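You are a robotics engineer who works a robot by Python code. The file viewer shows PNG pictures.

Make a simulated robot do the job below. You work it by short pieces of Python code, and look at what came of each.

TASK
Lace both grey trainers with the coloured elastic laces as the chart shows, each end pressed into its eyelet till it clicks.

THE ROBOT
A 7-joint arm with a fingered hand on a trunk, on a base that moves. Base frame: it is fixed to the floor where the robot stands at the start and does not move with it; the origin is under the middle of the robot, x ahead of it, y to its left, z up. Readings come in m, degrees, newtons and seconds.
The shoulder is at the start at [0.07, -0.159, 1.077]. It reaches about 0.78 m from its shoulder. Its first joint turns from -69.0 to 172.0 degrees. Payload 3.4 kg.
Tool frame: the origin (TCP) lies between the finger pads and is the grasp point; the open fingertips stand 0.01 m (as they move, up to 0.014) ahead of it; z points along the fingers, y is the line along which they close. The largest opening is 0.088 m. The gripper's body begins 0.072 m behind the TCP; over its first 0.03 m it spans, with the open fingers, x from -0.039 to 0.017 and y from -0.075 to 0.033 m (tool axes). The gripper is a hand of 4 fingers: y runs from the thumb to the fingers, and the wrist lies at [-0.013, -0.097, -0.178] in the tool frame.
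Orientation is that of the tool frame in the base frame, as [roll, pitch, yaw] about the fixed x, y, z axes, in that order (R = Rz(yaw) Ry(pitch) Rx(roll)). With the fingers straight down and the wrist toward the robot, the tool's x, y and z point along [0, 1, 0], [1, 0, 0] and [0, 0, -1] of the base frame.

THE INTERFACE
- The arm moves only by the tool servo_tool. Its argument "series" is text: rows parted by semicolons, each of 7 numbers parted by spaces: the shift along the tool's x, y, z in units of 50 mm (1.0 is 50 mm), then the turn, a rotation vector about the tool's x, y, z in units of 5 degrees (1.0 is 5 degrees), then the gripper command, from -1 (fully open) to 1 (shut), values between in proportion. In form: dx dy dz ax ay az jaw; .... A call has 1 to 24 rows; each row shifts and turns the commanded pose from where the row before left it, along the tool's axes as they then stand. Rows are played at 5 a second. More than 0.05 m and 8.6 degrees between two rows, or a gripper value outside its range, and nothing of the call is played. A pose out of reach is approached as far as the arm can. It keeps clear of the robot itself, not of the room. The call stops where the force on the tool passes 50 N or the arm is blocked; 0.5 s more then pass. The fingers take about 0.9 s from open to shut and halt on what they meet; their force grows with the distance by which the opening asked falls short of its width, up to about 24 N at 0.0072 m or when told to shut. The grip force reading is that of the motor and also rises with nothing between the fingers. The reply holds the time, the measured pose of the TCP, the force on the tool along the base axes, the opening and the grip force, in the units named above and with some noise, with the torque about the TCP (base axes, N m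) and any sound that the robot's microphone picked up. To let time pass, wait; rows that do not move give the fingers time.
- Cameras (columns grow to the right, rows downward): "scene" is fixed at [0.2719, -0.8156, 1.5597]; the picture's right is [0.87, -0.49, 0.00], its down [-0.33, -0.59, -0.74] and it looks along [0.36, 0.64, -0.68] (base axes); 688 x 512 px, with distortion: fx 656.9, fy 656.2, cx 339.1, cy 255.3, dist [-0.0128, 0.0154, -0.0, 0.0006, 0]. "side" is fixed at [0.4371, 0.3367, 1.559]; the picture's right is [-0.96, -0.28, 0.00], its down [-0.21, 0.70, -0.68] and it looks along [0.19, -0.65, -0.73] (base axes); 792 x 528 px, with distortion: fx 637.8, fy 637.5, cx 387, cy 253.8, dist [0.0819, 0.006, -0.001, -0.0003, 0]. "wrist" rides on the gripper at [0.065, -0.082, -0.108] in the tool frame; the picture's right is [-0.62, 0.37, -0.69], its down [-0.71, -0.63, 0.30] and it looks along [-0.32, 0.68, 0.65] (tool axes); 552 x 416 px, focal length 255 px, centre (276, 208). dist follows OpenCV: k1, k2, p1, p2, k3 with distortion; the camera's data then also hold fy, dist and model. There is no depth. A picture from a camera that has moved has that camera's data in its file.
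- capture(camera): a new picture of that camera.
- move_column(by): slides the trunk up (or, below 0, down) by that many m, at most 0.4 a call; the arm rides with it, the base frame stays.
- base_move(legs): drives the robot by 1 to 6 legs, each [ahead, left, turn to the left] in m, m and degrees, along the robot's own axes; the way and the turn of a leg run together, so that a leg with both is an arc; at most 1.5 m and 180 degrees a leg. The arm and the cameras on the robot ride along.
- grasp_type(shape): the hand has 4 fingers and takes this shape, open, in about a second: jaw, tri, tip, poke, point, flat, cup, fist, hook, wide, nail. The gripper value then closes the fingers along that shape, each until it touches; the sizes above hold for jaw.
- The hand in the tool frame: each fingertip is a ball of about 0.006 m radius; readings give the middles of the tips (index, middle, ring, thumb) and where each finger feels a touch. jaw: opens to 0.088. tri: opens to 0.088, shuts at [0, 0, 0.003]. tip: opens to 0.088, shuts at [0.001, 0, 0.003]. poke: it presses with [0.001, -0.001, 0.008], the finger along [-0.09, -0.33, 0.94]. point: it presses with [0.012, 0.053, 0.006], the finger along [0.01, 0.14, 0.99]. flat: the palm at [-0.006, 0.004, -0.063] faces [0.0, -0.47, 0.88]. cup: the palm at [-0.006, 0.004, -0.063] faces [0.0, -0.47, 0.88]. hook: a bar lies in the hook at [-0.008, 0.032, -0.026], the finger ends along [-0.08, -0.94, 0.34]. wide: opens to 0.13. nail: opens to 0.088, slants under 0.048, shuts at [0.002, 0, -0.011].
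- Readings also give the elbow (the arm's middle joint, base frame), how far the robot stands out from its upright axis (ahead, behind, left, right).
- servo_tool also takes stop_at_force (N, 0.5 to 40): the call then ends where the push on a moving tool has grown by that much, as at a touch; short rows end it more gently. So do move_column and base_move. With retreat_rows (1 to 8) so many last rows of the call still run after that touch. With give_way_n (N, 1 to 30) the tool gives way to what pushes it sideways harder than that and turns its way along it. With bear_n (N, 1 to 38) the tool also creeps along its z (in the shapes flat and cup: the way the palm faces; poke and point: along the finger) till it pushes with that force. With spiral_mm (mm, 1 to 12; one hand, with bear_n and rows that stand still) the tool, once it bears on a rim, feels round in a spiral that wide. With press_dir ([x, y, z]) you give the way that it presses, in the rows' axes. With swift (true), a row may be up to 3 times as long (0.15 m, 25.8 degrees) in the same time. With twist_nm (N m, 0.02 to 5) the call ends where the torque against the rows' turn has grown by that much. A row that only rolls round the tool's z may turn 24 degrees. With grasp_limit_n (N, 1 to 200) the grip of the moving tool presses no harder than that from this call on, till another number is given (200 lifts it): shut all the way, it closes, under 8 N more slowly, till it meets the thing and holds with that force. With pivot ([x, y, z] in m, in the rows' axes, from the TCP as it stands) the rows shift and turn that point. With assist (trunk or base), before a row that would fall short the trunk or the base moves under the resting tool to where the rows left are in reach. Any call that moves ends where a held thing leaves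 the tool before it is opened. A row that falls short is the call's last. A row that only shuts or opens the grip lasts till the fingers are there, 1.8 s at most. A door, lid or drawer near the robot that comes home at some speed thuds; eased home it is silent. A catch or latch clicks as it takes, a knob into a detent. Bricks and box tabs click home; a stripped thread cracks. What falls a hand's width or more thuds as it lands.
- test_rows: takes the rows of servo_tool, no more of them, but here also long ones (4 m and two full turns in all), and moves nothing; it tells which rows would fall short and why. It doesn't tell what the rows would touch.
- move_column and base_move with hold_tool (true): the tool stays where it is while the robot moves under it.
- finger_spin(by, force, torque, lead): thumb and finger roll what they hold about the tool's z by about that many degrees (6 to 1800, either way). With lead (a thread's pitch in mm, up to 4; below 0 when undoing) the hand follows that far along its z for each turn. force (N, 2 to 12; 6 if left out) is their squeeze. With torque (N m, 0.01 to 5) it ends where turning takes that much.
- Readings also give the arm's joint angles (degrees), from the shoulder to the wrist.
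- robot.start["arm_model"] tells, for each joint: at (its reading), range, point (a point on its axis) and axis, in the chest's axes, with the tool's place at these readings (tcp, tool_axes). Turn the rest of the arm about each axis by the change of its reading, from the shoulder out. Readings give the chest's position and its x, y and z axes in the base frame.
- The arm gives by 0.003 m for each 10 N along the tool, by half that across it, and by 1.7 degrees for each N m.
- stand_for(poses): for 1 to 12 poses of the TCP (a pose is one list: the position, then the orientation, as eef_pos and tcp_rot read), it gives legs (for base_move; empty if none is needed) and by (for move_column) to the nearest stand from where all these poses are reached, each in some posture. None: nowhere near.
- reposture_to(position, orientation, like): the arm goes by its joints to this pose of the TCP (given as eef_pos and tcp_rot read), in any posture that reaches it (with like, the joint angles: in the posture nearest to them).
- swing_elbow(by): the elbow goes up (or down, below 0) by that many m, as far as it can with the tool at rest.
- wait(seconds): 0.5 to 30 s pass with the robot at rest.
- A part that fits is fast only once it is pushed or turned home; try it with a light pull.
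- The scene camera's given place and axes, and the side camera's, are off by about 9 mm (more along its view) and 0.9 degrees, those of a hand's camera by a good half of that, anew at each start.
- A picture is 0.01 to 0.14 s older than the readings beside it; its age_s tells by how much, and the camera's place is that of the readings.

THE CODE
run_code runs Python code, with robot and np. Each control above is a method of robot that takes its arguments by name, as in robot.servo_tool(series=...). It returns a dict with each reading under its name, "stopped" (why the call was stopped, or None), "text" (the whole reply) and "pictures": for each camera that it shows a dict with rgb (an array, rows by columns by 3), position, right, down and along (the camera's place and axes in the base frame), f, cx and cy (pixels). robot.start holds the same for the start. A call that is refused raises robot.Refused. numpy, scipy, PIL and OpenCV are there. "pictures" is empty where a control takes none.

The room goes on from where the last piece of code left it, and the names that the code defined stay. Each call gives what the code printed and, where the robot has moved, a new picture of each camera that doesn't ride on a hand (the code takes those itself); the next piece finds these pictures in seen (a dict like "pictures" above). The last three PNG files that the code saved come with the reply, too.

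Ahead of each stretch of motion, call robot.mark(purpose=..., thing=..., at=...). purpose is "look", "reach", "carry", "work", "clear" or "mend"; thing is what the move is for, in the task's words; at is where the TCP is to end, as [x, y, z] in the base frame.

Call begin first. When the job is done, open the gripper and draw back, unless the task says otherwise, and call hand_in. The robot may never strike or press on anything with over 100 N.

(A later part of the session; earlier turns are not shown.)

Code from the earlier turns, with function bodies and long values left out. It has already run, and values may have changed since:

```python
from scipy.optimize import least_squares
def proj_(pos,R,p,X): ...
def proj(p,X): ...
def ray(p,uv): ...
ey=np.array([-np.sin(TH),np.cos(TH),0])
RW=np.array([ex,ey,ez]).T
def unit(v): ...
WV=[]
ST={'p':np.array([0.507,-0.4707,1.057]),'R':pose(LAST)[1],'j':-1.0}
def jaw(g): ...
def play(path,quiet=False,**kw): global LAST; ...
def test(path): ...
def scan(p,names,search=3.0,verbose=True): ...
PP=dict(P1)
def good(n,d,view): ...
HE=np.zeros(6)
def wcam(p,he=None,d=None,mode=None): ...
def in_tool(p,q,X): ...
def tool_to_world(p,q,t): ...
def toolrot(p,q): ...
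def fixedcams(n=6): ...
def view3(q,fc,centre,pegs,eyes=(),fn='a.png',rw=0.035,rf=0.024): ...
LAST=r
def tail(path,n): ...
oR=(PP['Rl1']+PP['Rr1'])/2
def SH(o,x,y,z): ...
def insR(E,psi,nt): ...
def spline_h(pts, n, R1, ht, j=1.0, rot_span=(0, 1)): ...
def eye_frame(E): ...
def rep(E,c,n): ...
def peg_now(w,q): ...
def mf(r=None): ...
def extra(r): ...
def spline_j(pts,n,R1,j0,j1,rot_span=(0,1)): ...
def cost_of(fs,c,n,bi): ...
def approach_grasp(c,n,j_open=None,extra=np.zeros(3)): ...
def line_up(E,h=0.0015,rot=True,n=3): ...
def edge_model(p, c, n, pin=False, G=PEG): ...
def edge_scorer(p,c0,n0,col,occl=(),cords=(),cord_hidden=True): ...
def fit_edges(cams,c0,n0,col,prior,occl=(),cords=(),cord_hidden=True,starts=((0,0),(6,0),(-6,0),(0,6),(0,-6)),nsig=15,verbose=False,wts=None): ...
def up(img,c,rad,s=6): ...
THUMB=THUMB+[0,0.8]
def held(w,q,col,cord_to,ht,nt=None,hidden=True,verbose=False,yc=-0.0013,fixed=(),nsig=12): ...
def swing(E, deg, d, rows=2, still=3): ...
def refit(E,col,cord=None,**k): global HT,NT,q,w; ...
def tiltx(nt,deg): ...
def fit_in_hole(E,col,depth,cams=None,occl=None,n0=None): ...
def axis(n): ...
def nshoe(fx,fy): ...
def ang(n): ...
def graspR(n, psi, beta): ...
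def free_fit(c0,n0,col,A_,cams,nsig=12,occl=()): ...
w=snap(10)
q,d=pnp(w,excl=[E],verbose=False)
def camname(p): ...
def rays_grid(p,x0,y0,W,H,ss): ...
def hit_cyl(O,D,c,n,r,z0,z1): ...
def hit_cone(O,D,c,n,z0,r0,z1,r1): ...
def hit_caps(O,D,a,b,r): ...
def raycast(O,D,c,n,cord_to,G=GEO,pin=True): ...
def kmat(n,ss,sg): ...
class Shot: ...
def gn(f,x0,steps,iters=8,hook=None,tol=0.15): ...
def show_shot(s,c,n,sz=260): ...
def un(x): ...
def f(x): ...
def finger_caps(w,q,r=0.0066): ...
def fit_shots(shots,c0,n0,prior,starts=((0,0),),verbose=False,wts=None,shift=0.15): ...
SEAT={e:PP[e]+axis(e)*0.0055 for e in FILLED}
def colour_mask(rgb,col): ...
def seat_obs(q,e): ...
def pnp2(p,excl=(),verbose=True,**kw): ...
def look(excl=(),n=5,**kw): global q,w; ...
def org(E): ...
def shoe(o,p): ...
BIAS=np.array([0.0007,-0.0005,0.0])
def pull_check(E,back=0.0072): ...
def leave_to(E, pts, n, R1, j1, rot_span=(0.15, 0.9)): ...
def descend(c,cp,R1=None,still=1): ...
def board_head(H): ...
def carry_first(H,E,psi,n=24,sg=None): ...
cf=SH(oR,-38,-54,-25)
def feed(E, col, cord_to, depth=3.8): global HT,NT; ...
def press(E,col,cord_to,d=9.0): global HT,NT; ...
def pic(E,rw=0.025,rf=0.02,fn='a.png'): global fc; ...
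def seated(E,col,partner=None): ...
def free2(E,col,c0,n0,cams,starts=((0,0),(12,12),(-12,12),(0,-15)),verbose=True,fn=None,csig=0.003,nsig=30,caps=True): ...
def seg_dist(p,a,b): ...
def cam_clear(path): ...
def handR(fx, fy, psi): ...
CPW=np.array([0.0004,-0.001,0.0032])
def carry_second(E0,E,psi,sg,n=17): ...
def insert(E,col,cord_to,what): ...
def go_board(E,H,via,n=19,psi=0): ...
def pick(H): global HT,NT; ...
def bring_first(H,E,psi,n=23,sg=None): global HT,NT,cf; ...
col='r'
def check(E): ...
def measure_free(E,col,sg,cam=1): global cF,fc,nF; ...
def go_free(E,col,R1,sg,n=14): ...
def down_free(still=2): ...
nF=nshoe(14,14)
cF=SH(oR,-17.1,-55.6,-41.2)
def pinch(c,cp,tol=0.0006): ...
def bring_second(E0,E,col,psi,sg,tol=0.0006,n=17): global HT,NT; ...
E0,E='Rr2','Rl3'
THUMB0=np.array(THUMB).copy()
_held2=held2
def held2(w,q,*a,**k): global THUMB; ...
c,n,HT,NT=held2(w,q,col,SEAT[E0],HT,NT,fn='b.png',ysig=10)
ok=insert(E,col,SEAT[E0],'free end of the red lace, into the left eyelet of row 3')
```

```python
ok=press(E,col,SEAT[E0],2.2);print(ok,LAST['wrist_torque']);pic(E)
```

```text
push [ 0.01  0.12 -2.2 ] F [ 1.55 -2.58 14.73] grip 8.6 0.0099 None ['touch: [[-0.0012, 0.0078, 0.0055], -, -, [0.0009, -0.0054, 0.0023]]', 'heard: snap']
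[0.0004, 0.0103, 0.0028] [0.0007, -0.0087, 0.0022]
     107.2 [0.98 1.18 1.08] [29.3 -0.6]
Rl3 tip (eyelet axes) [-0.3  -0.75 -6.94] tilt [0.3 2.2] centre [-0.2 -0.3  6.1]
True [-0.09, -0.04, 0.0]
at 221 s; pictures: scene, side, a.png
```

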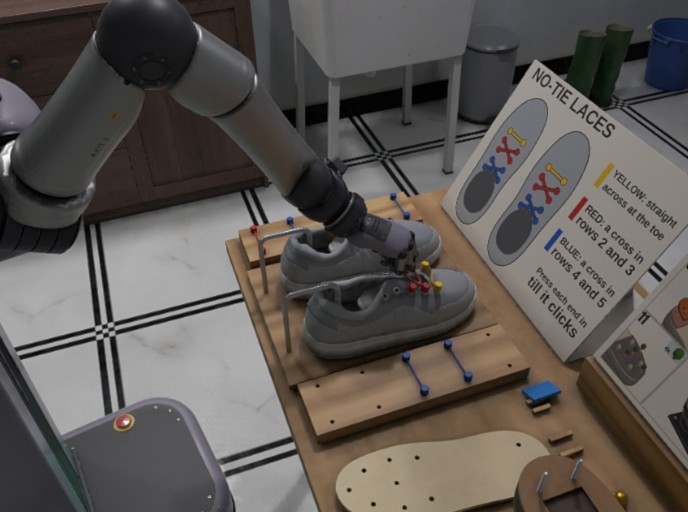

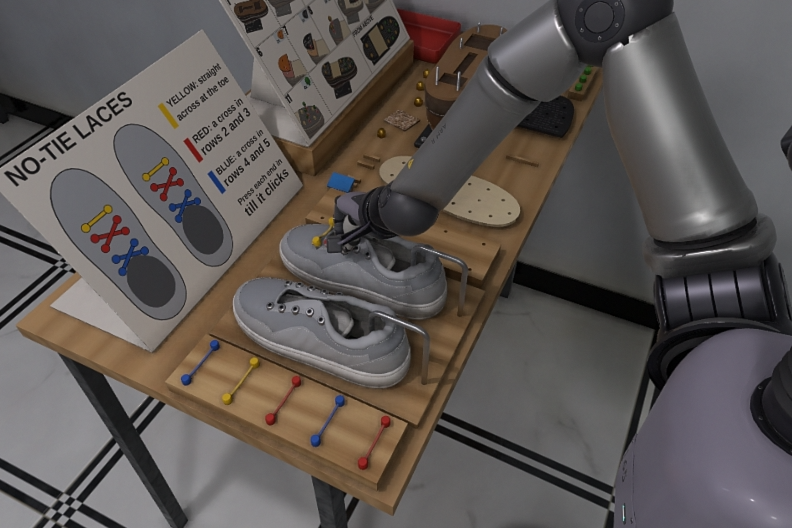

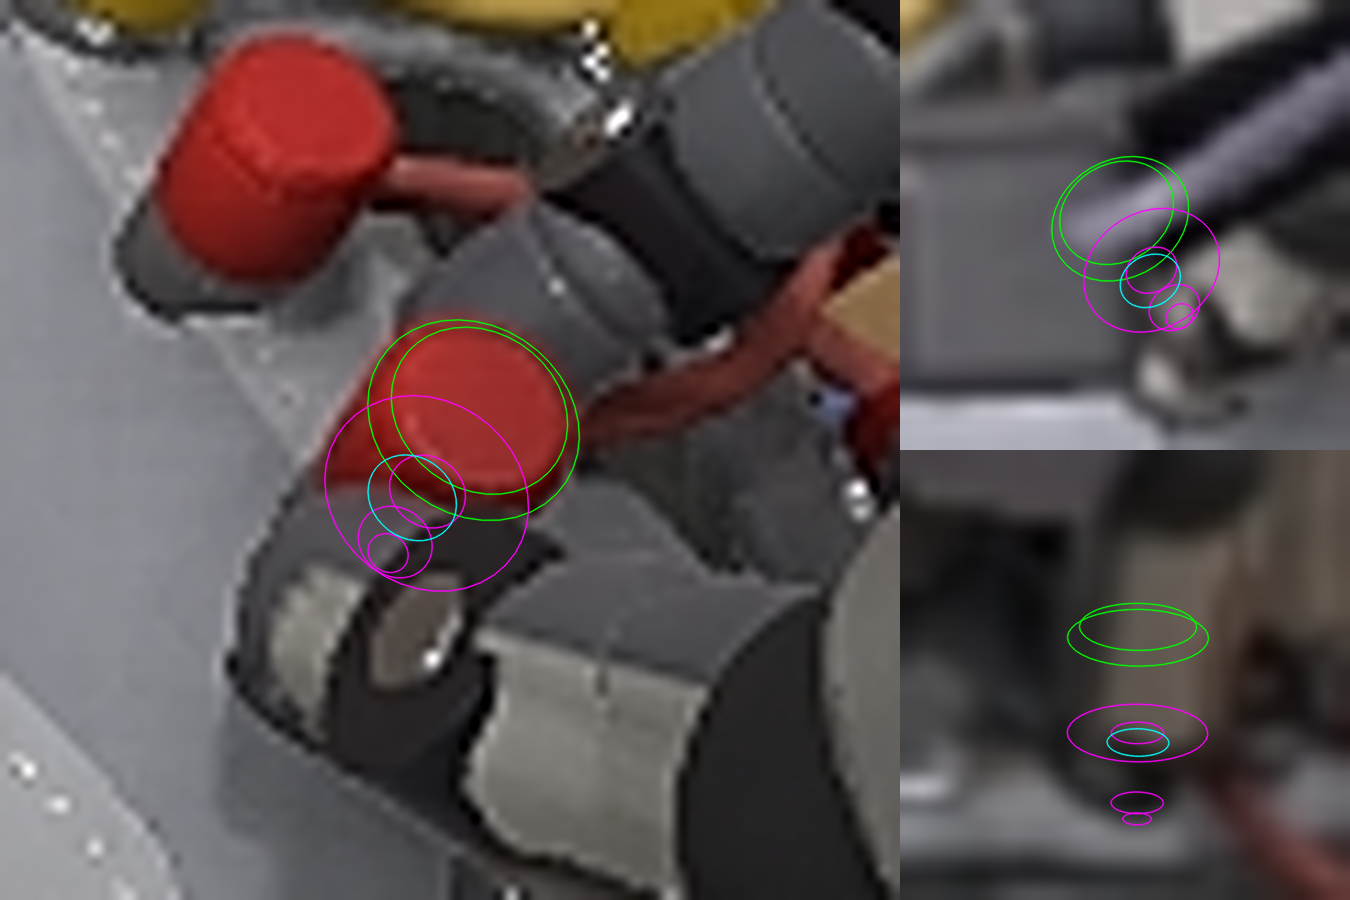

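```python
seated(E,col,E0)
F=mf()@axis(E);robot.mark(purpose='work',thing='lace end, light pull to check it',at=list(ST['p']+axis(E)*0.004))
Fz=pull_check(E,0.0125)
if Fz>-0.6: Fz=pull_check(E,(Fz*0.7+1.3)/1000)
look(excl=[E],verbose=False);c,n,_,_=held2(w,q,col,SEAT[E0],HT,NT,starts=((0,0),));rep(E,c,n)
if Fz<-0.6:
    H='hRcr'
    if go_board(E,H,[SH(oR,-45,-15,58),SH(oR,-58,-85,42),SH(oR,-69,-134,-2)],n=17):
        r=pick(H);fc=fixedcams(6);c,n=peg_now(w,q);view3(q,fc,c,[(c,n)],fn='a.png',rw=0.025,rf=0.02)
```

```text
pull [ 0.47 -1.1  -2.52] 9.4 None []
     81.6 [-0.64  1.83  3.16] [28.  -3.8]
Rl3 tip (eyelet axes) [ 0.69 -1.09 -7.36] tilt [-2.1  3.2] centre [ 0.2 -0.4  5.6]
every row is in reach camera 84
clock=226.8 pos=[0.6198, -0.4107, 0.8516] rot=[179.8, 0.0, 80.0] force=[0.7, -1.4, 0.3] gap=0.0204 force=0.1 joint angles=[157.6, 46.4, -31.1, 101.8, -138.7, 5.5, 93.6] | stopped: None | joints allow a turn about the tool's z of: [190.0, -130.0]
pnp mm [0.92 0.38 0.07] deg [-0.03  0.    0.  ] sd [0.07 0.17 0.23] Rr5:0.0 hRcl:0.2 hRcr:0.1 hRdl:0.1 hRdr:0.1
hRcr shift [ 0.1  -0.39] in tool [-1.6   0.34 24.35]
to go (tool) [-1.9  1.3 19.7]
[-0.8  0.5  2.2] None
pnp mm [-0.4   0.56  1.35] deg [ 0.12 -0.06 -0.04] sd [0.13 0.17 0.55] hRcl:0.1 hRcr:0.3 hRdl:0.1 hRdr:0.1
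hRcr shift [ 0.13 -0.42] in tool [ 1.07 -1.54  5.22]
centring by [ 0.8 -0.   0. ]
pinch 0.0063 8.8 None [] [0.0013, 0.0085, 0.0032] [-0.0002, -0.0109, 0.003] [[0.0013, 0.0059, 0.0032], None, None, [0.0012, -0.0084, 0.0042]]
pnp mm [ 0.77 -0.13  1.26] deg [ 0.06 -0.05  0.08] sd [0.15 0.23 0.77] hRcl:0.1 hRdl:0.2 hRdr:0.1
     172.6 [ 1.27 -0.82  4.77] [-0.1 -2.2]
at 229 s; pictures: scene, side, a.png
```

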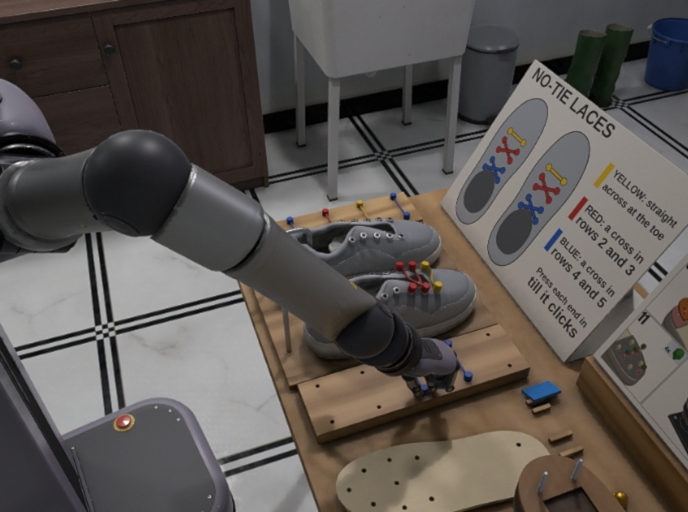

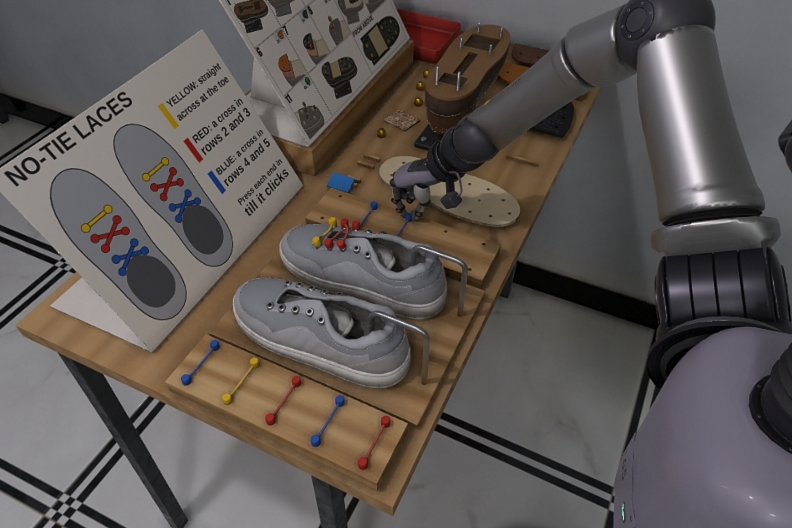

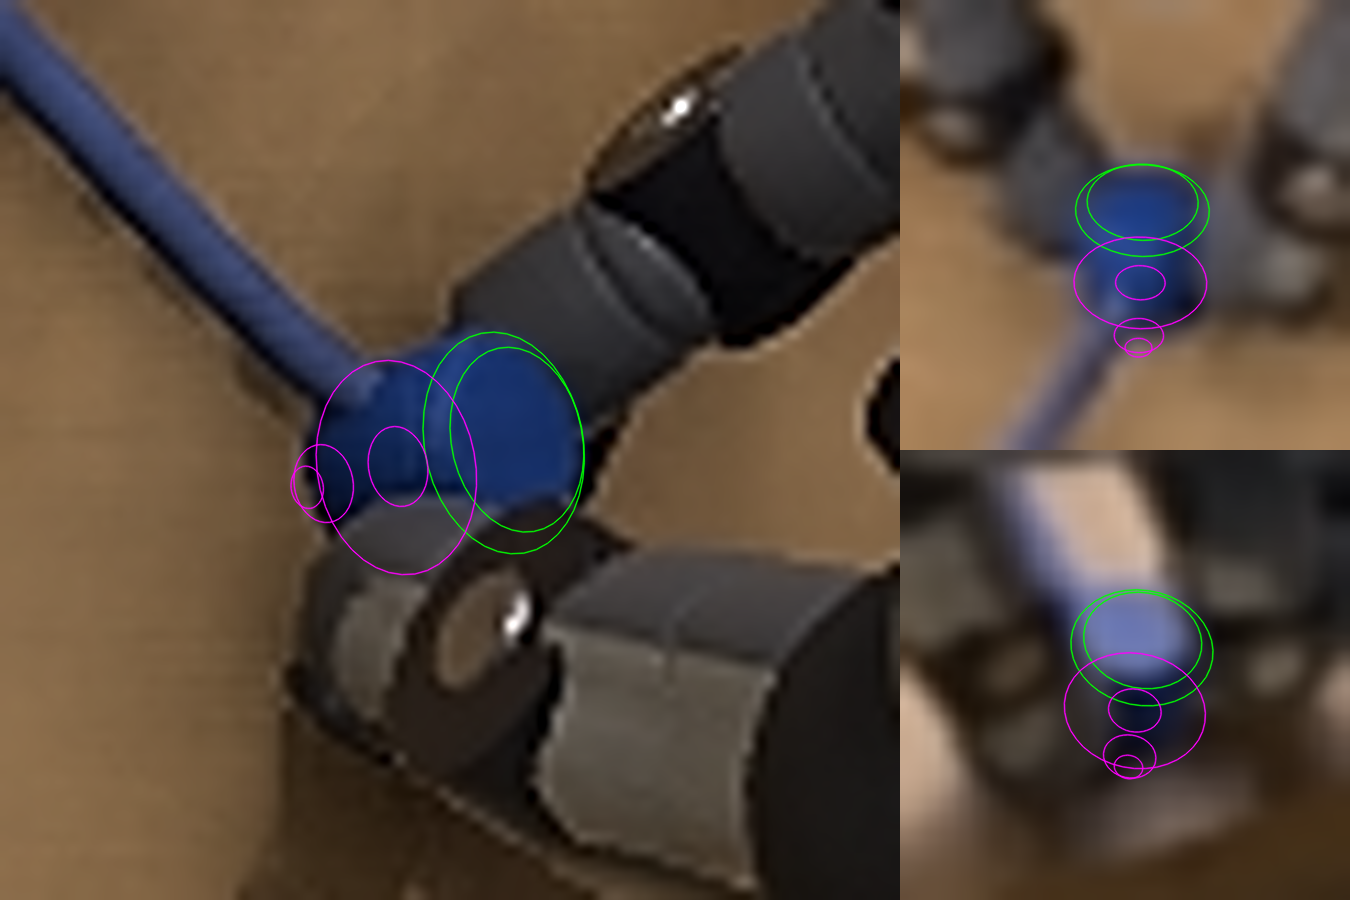

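```python
CPB=np.array([0.0002,-0.001,0.0058])
def carry_first(H,E,psi,n=24,sg=None):
    o=org(E);s0=(ST['p']+ST['R']@HT+BIAS-o)@RW*1000;ot=(PP[H[:3]+('l' if H[3]=='r' else 'r')]-o)@RW*1000;sb=np.sign(s0[1]);sg=sg or sb
    e=(PP[E]-o)@RW*1000;goal=PP[E]+axis(E)*0.020;g=(goal-o)@RW*1000;x0=s0[0];z0=s0[2];y1=ot[1];k=np.sign(s0[1]-y1)
    pts=[s0,(x0,s0[1]-k*1,z0+11),(x0,y1+k*47,z0+34),(x0,y1+k*24,z0+52),(x0,y1+k*5,z0+64),(x0,y1,z0+82)]
    if abs(e[0]-x0)>40: pts+=[(x0+(g[0]-x0)*.35,y1-sb*2,max(z0+96,e[2]+24)),(g[0]+(x0-g[0])*.08,sg*72,e[2]+28)]
    else: pts+=[(x0*.2+g[0]*.8-1,sg*73,max(z0+92,e[2]+25))]
    pts+=[(g[0]-2,sg*56,e[2]+27),(g[0]-1,sg*42,e[2]+25)]
    pts=[SH(o,*p_)-BIAS for p_ in pts]+[goal-BIAS]
    return tail(spline_h(pts,n,insR(E,psi,NT),HT,rot_span=(0.3,0.9)),1)
E='Rr5';col='b'
ok=bring_first(H,E,45,n=20)
fc=fixedcams(6);c,n=peg_now(w,q);view3(q,fc,(c+cf)/2,[(c,n)],eyes=[E],fn='a.png',rw=0.055,rf=0.05)
```

```text
every row is in reach camera 77
clock=233.7 pos=[0.6314, -0.3052, 0.9222] rot=[169.6, -21.7, 126.9] force=[-0.3, -0.1, 0.1] gap=0.0075 force=3.9 joint angles=[145.6, 38.1, -28.9, 85.6, -135.1, 65.4, 81.1] | stopped: None | touch: [[0.0008, 0.005, 0.0035], -, -, [0.0003, -0.0058, 0.0035]] / joints allow a turn about the tool's z of: [100.0, -70.0]
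[] [0.0009, 0.0092, 0.0028] [-0.0005, -0.0109, 0.0022]
pnp mm [0.89 0.3  1.13] deg [-0.07  0.03  0.04] sd [0.3  0.33 0.38] Lr1:0.1 Lr2:0.1 Lr3:0.1 Lr4:0.0 Lr5:0.0 hLel:0.4 hRdl:0.1 sRl2:0.2 sRl3:1.6
     115.4 [ 1.68 -0.79  4.99] [1.  2.2]
     115.5 [ 1.74 -0.87  4.89] [1.1 2.2]
     116.6 [ 1.83 -0.98  4.75] [1.2 1.9]
Rr5 tip (eyelet axes) [-2.43 -0.07  6.98] tilt [0.9 2.3] centre [-2.2  0.5 20. ]
at 234 s; pictures: scene, side, b.png, a.png
```

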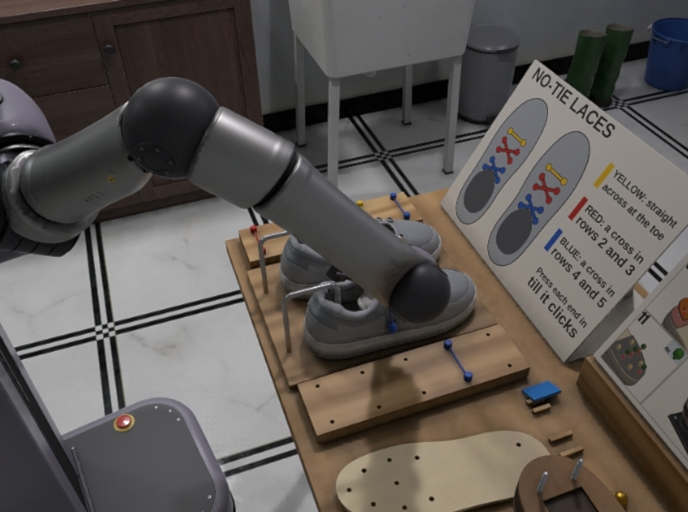

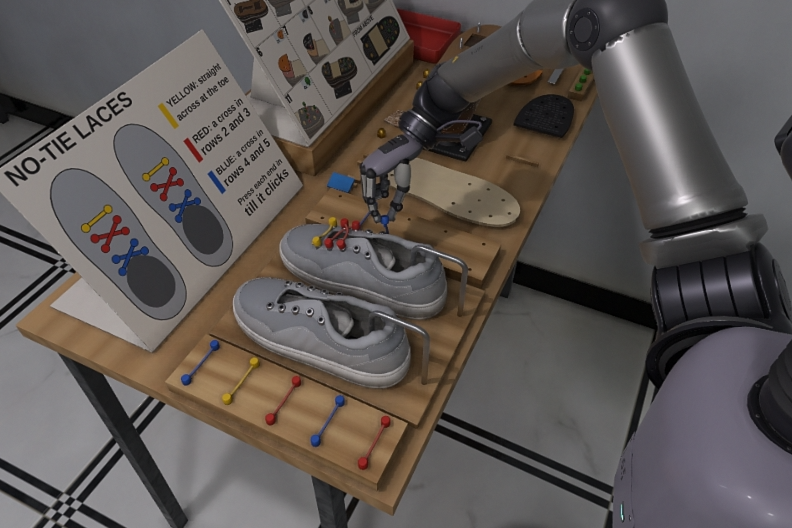

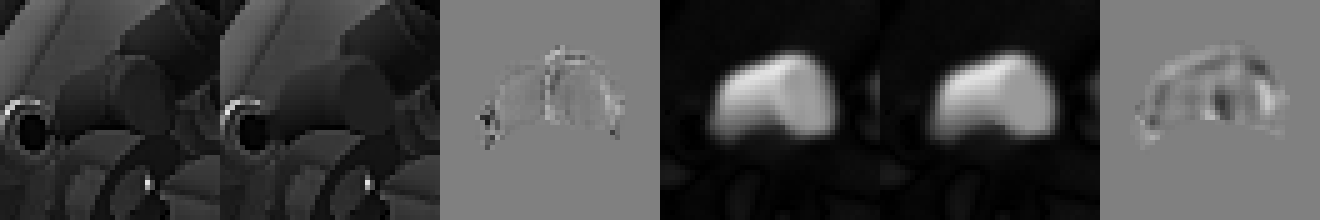

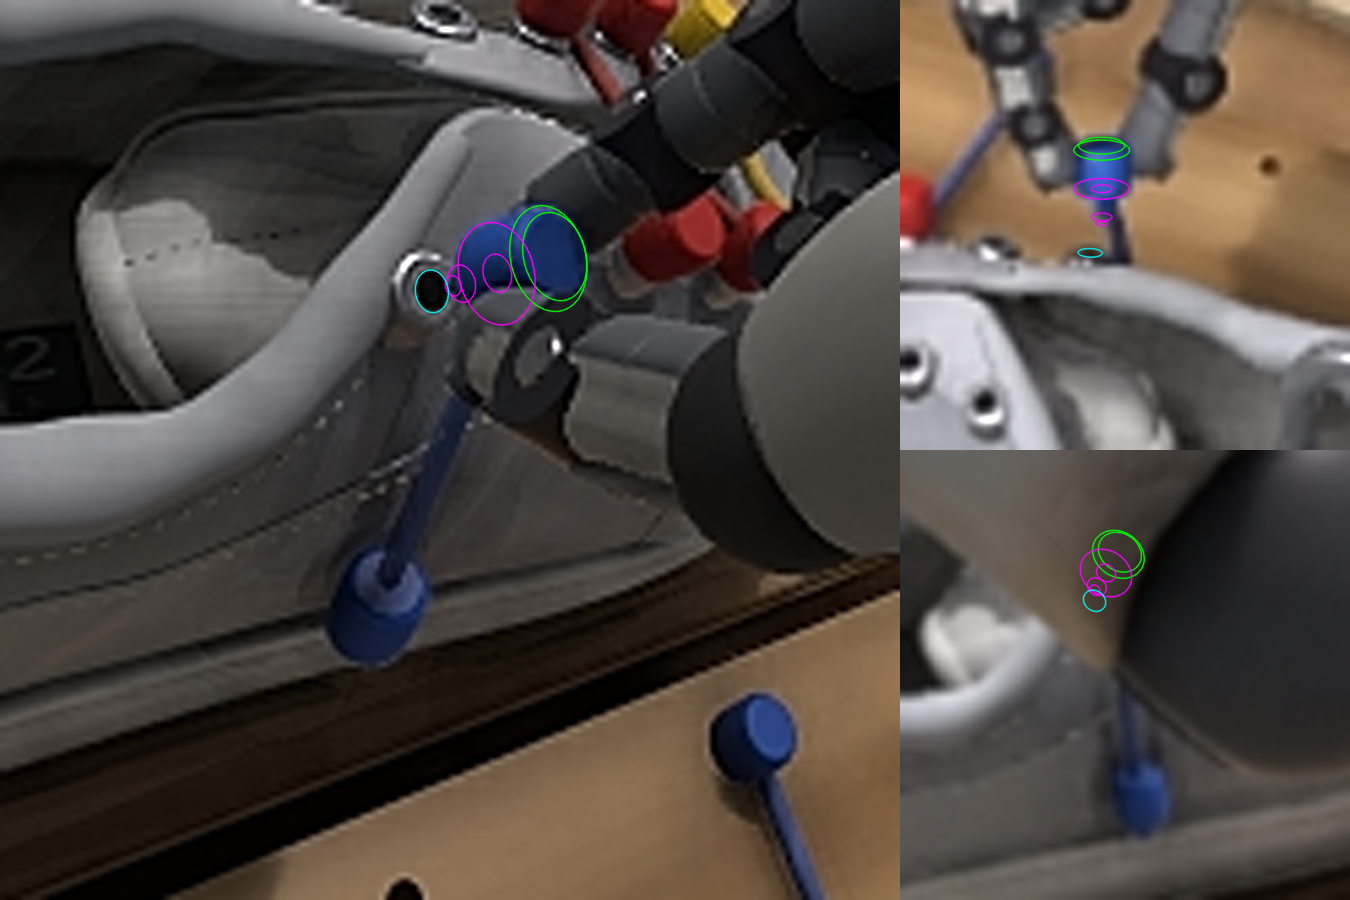

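```python
def eye_offset(E):
    dd=scan(q,[E],1.5,False).get(E)
    if dd is None or not good(E,dd,9): print(E,'not seen whole');return None
    o_,d_=ray(q,dd['c']);X=o_+d_*((PP[E]-o_)@axis(E))/(d_@axis(E));print(E,'seen off by',np.round((X-PP[E])@eye_frame(E)*1000,2),'px',np.round(dd['c']-dd['pred'],2));return X-PP[E]
dE=eye_offset(E)
def insert(E,col,cord_to,what,lim=1.9):
    robot.mark(purpose='work',thing=what,at=list(PP[E]+axis(E)*0.010))
    feed(E,col,cord_to,depth=4.5)
    c,n=peg_now(w,q);tip=(c-n*0.013-PP[E])@eye_frame(E)*1000;F=mf()@axis(E)
    if not(tip[2]<-1.2 and np.hypot(*tip[:2])<1.5 and F<5.5): print('CHECK THE ENTRY');return False
    ft=np.array(LAST['fingertips']);mid=(ft[0]+ft[3])/2;off=(HT-mid)@unit(np.cross(NT,[0,1,0]))*1000;print('offset from the pinch line',round(off,2))
    if abs(off)>lim: print('CHECK THE PINCH');return False
    ok=press(E,col,cord_to,9.8)
    if not ok and mf()@axis(E)<10 and LAST['finger_gap']>0.003: ok=press(E,col,cord_to,2.2)
    return ok
if dE is None or np.linalg.norm(dE)<0.0006:
    ok=insert(E,col,cf,'blue lace end, into the right eyelet of row 5');print(ok);pic(E)
```

```text
Rr5 not seen whole
Rr5 tip (eyelet axes) [0.73 0.5  1.75] tilt [-0.   0.3] centre [ 0.7  0.6 14.7]
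F [0.96 0.04 3.36] 9.5 0.0071 None [] [0.0012, 0.0089, 0.0033] [-0.0005, -0.0109, 0.0022]
     122.8 [ 1.84 -0.61  4.82] [ 6.2 -0.4]
Rr5 tip (eyelet axes) [ 0.72  0.25 -3.26] tilt [-5.5  2.4] centre [-0.5  0.8  9.7]
offset from the pinch line 1.71
push [ 0.26 -0.39 -9.8 ] F [ 0.53 -1.44 10.44] grip 9.3 0.005 None ['touch: [[-0.0003, 0.0057, 0.0038], -, -, [0.0015, -0.0059, 0.0026]]', 'heard: snap']
[0.0014, 0.0087, 0.0039] [-0.0004, -0.0096, 0.0022]
     113.4 [ 1.52 -0.03  3.85] [ 3.4 -0.3]
Rr5 tip (eyelet axes) [ 1.5   0.14 -9.14] tilt [-3.7  0.3] centre [0.7 0.2 3.8]
True
at 238 s; pictures: scene, side, a.png
```

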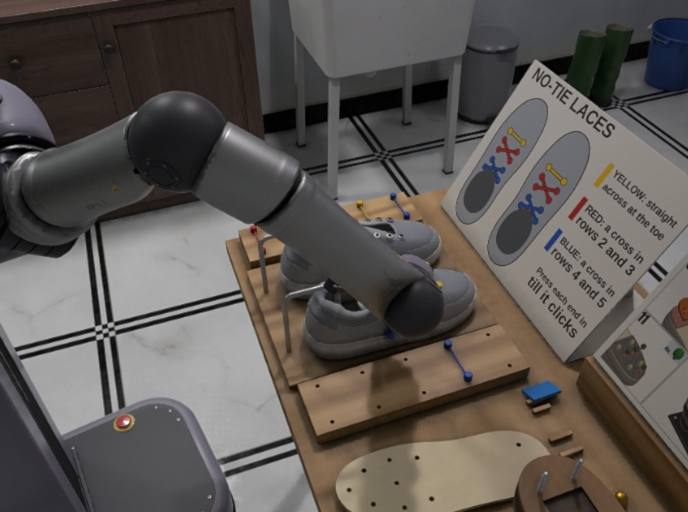

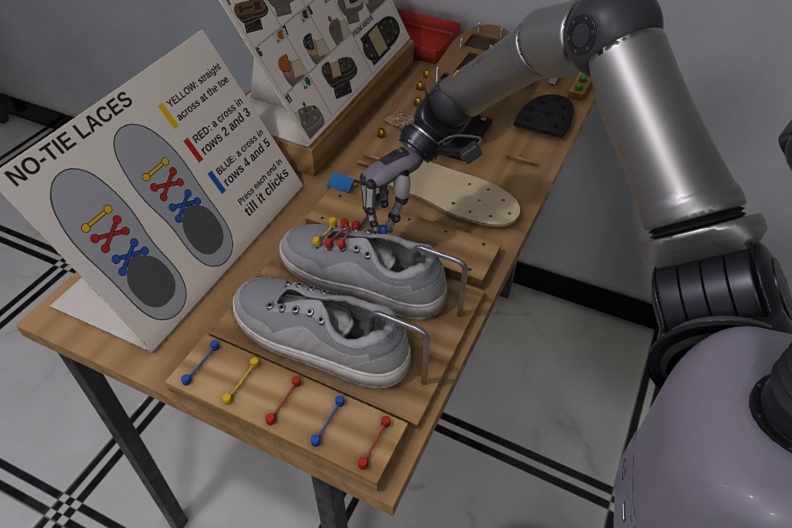

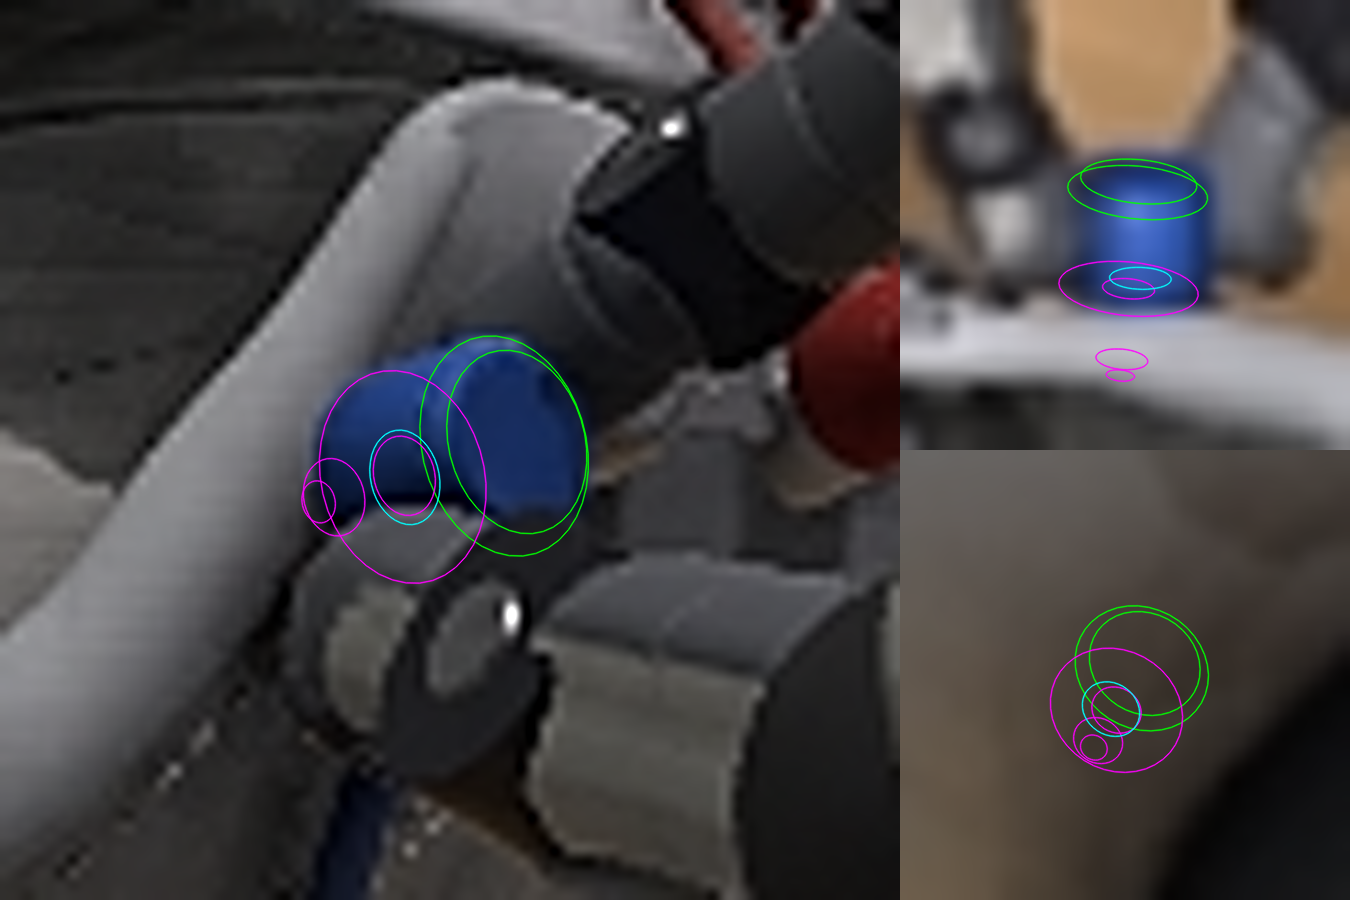

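```python
def refine_seats(verbose=True):
    vs=[p for p in WV if 'ob' in p and any(k[0]=='s' for k in p['ob']) and len(p['ob'])>=4][-45:];names=sorted({k[1:] for p in vs for k in p['ob'] if k[0]=='s'})
    P0=np.array([PP[e]+axis(e)*0.0054 for e in names]);ns=len(names)
    from scipy.sparse import lil_matrix
    def fv(p,d,P):
        X=np.array([P[names.index(k[1:])] if k[0]=='s' else v[0] for k,v in p['ob'].items()]);UV=np.array([v[1] for v in p['ob'].values()]);sg=np.array([v[2] if k[0]!='s' else .3 for k,v in p['ob'].items()])
        return np.r_[((proj_(*wcam(p,HE,d),p,X)-UV)/sg[:,None]).ravel(),d[:3]/0.0015,d[3:]/np.radians(.25)]
    def f(x):
        P=P0+x[:3*ns].reshape(-1,3);return np.concatenate([x[:3*ns]/0.0005]+[fv(p,x[3*ns+6*i:3*ns+6*i+6],P) for i,p in enumerate(vs)])
    x=np.zeros(3*ns+6*len(vs));sp=lil_matrix((len(f(x)),len(x)));sp[:,:3*ns]=1;k=3*ns
    for i,p in enumerate(vs): m=2*len(p['ob'])+6;sp[k:k+m,3*ns+6*i:3*ns+6*i+6]=1;k+=m
    s=least_squares(f,x,loss='soft_l1',x_scale=0.001,jac_sparsity=sp,max_nfev=40)
    for e,P,dx in zip(names,P0,s.x[:3*ns].reshape(-1,3)):
        SEAT[e]=P+dx
        if verbose: print(e,np.round((SEAT[e]-PP[e])@eye_frame(e)*1000,2),sum('s'+e in p['ob'] for p in vs),end=' | ')
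    print()
seated(E,col);print(check(E));refine_seats();measure_free(E,col,-1,cam=None)
```

```text
pull [-0.57  0.58 -5.51] 8.7 None []
True
Rl1 [0.23 0.11 5.72] 26 | Rl2 [ 0.21 -0.28  5.52] 18 | Rl3 [ 0.07 -0.02  6.92] 4 | Rr1 [ 0.22 -0.03  5.49] 10 | Rr2 [-0.04  0.16  5.28] 2 | Rr3 [0.16 0.11 5.2 ] 12 | 
pnp mm [-0.65  0.41 -0.21] deg [-0.11  0.05  0.11] sd [0.22 0.24 0.34] Lr1:0.1 Lr2:0.0 Lr3:0.0 Lr4:0.1 Lr5:0.0 hLel:0.3 hRdl:0.1 sRr3:0.2 sRl2:0.0 sRl3:0.0
[-80.9 -51.8 -33.7]
     259.2 [-80.8 -51.5 -34. ] [-1.5 10.8] 61.9
     260.3 [-80.8 -51.6 -34.1] [-4.3  8.7] 62.1
     276.3 [-80.8 -51.5 -34. ] [-1.2 10.9] 61.9
     290.6 [-80.6 -51.4 -33.8] [17.2 15.2] 61.7
     291.2 [-80.5 -51.4 -33.9] [16.9 14.4] 61.8
at 240 s; pictures: scene, side, b.png, a.png
```

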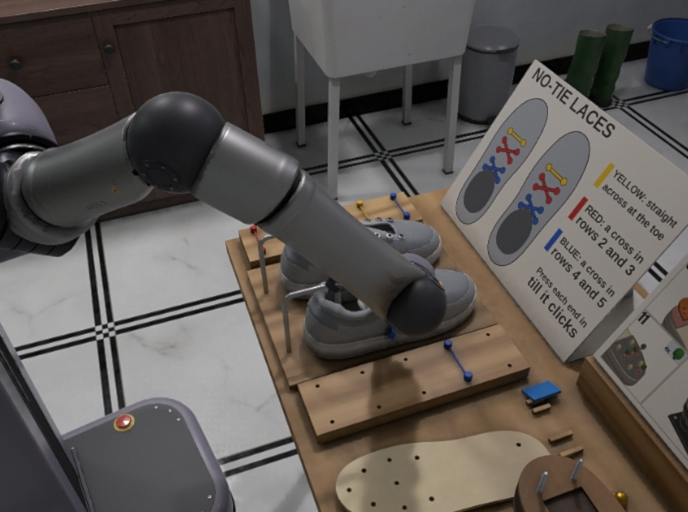

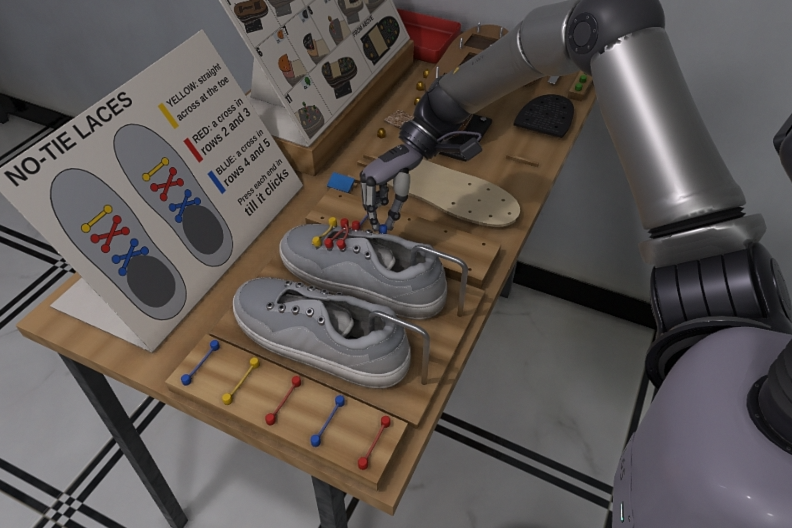

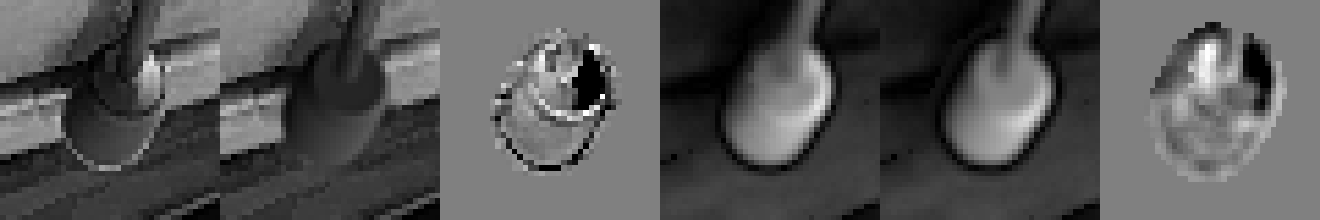

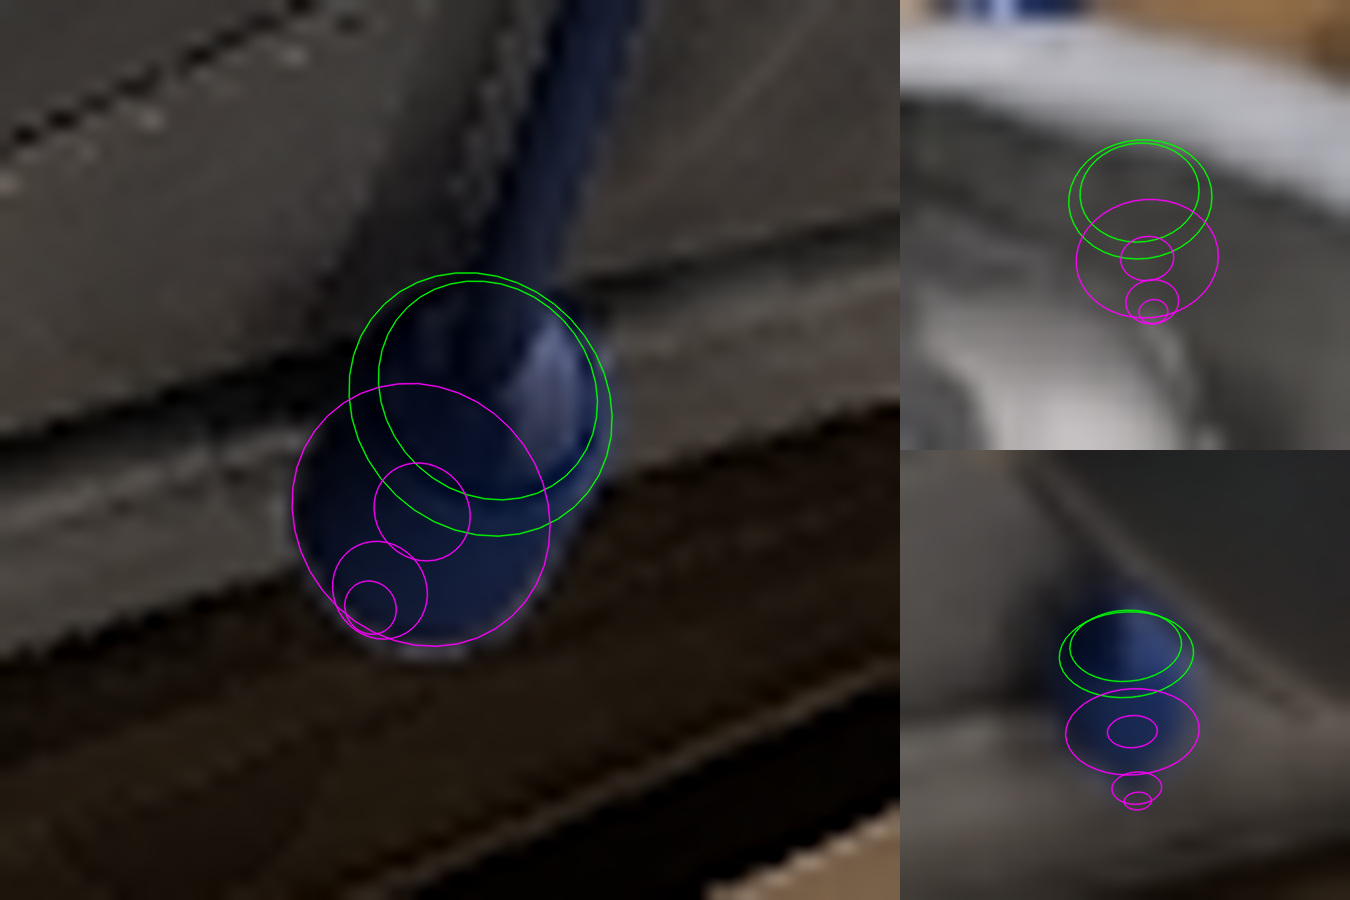

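```python
GH=0.0023
def go_free(E,col,R1,sg,n=14,via=None):
    nm={'r':'red','b':'blue','y':'yellow'}[col];o=org(E);print('peg in tool',np.round(np.degrees(np.arcsin(R1.T@nF)),1))
    pgr=cF+GH*nF-R1@CPW-BIAS;pg=pgr-R1[:,2]*0.015+sg*ey*0.001;a=(SEAT[E]-o)@RW*1000;g=(pg-o)@RW*1000
    path=tail(leave_to(E,(via or [SH(o,a[0]*.7+g[0]*.3,sg*50,a[2]+12),SH(o,a[0]*.2+g[0]*.8,g[1]+sg*3,a[2]-10)])+[pg],n,R1,jaw(.022),rot_span=(.25,.95)),1)
    t=test(path+[(pgr,R1,jaw(.022))]);cl=cam_clear(path+[(pgr,R1,0)]);print(t.split('\n')[0],'camera',cl)
    if not t.startswith('every row') or cl<16: print(t);return False
    robot.mark(purpose='clear',thing=nm+' lace, first end',at=list(path[4][0]));play(path[:1],quiet=True)
    robot.mark(purpose='reach',thing='free end of the '+nm+' lace',at=list(pgr));r=play(path[1:]);look();return not r['stopped']
def down_free(still=2):
    r=play(descend(cF+GH*nF,CPW,still=still),quiet=True);print(mf(),r['stopped'],r['fingertips'][0],r['fingertips'][3])
    look();print('contact point in tool',np.round(in_tool(w,q,cF+GH*nF)*1000,2))
def bring_second(E0,E,col,psi,sg,tol=0.0007,n=17):
    global HT,NT
    nm={'r':'red','b':'blue','y':'yellow'}[col]
    r=pinch(cF+GH*nF,CPW,tol=tol);tc=r.get('touch')
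    if not(tc and tc[0] and tc[3] and tc[0][1]-tc[3][1]>0.009): print('NOT HELD');return False
    ft=np.array(r['fingertips']);NT=toolrot(w,q).T@nF;NT[1]*=.7;NT=unit(NT);HT=np.array([0.0009,(ft[0][1]+ft[3][1])/2+.0003,0.0022])-GH*NT
    path=carry_second(E0,E,psi,sg,n);t=test(path);print(t.split('\n')[0])
    if not t.startswith('every row') or cam_clear(path)<16: print(t);return False
    robot.mark(purpose='carry',thing='free end of the '+nm+' lace',at=list(path[-1][0]))
    r=play(path);print(extra(r),r['fingertips'][0],r['fingertips'][3])
    if r['stopped']: return False
    look(excl=[E]);c,n_,HT,NT=held2(w,q,col,SEAT[E0],HT,NT,fn='b.png',ysig=10);rep(E,c,n_);pic(E);return True
nF=nshoe(0,11)
if go_free(E,col,handR(3,-9,-3),-1):
    fc=fixedcams(8);view3(q,fc,cF,[(cF,nF)],fn='b.png',rw=0.03,rf=0.02)
    c,n=free2(E,col,cF,nF,[fc[1]],starts=((0,0),),csig=0.0007,nsig=8)
    if np.linalg.norm(c-cF)<0.0015: down_free();fc=fixedcams(8);view3(q,fc,cF,[(cF,nF)],fn='a.png',rw=0.03,rf=0.02)
```

```text
peg in tool [ 19.8  -4.  -69.8]
every row is in reach camera 51
clock=245.2 pos=[0.6282, -0.3254, 0.8693] rot=[-176.6, -8.7, 76.4] force=[0.4, -0.3, -0.2] gap=0.0218 force=0.1 joint angles=[153.9, 31.5, -28.7, 111.5, -106.6, 11.5, 82.7] | stopped: None | joints allow a turn about the tool's z of: [190.0, -320.0]
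pnp mm [0.31 0.95 0.91] deg [-0.03 -0.16  0.08] sd [0.06 0.16 0.39] Rl4:0.1 Rl5:0.0 Rr4:0.0 sRr3:0.1 sRl2:0.1 sRr2:0.3 sRl3:0.1 sRr5:0.1
     37.4 [-80.5 -50.7 -33.9] [1.6 5. ] 61.6
to go (tool) [ 0.4  0.7 16.7]
[-0.22  0.22 -0.22] None [-0.0004, 0.0169, 0.0034] [0.0, -0.0172, 0.0035]
pnp mm [0.03 0.64 1.22] deg [-0.04 -0.15  0.06] sd [0.06 0.18 0.36] Rl4:0.0 Rl5:0.0 Rr4:0.1 sRr3:0.1 sRl2:0.1 sRr2:0.2 sRl3:0.1 sRr5:0.3
contact point in tool [ 0.92 -1.31  2.65]
at 247 s; pictures: scene, side, b.png, a.png
```

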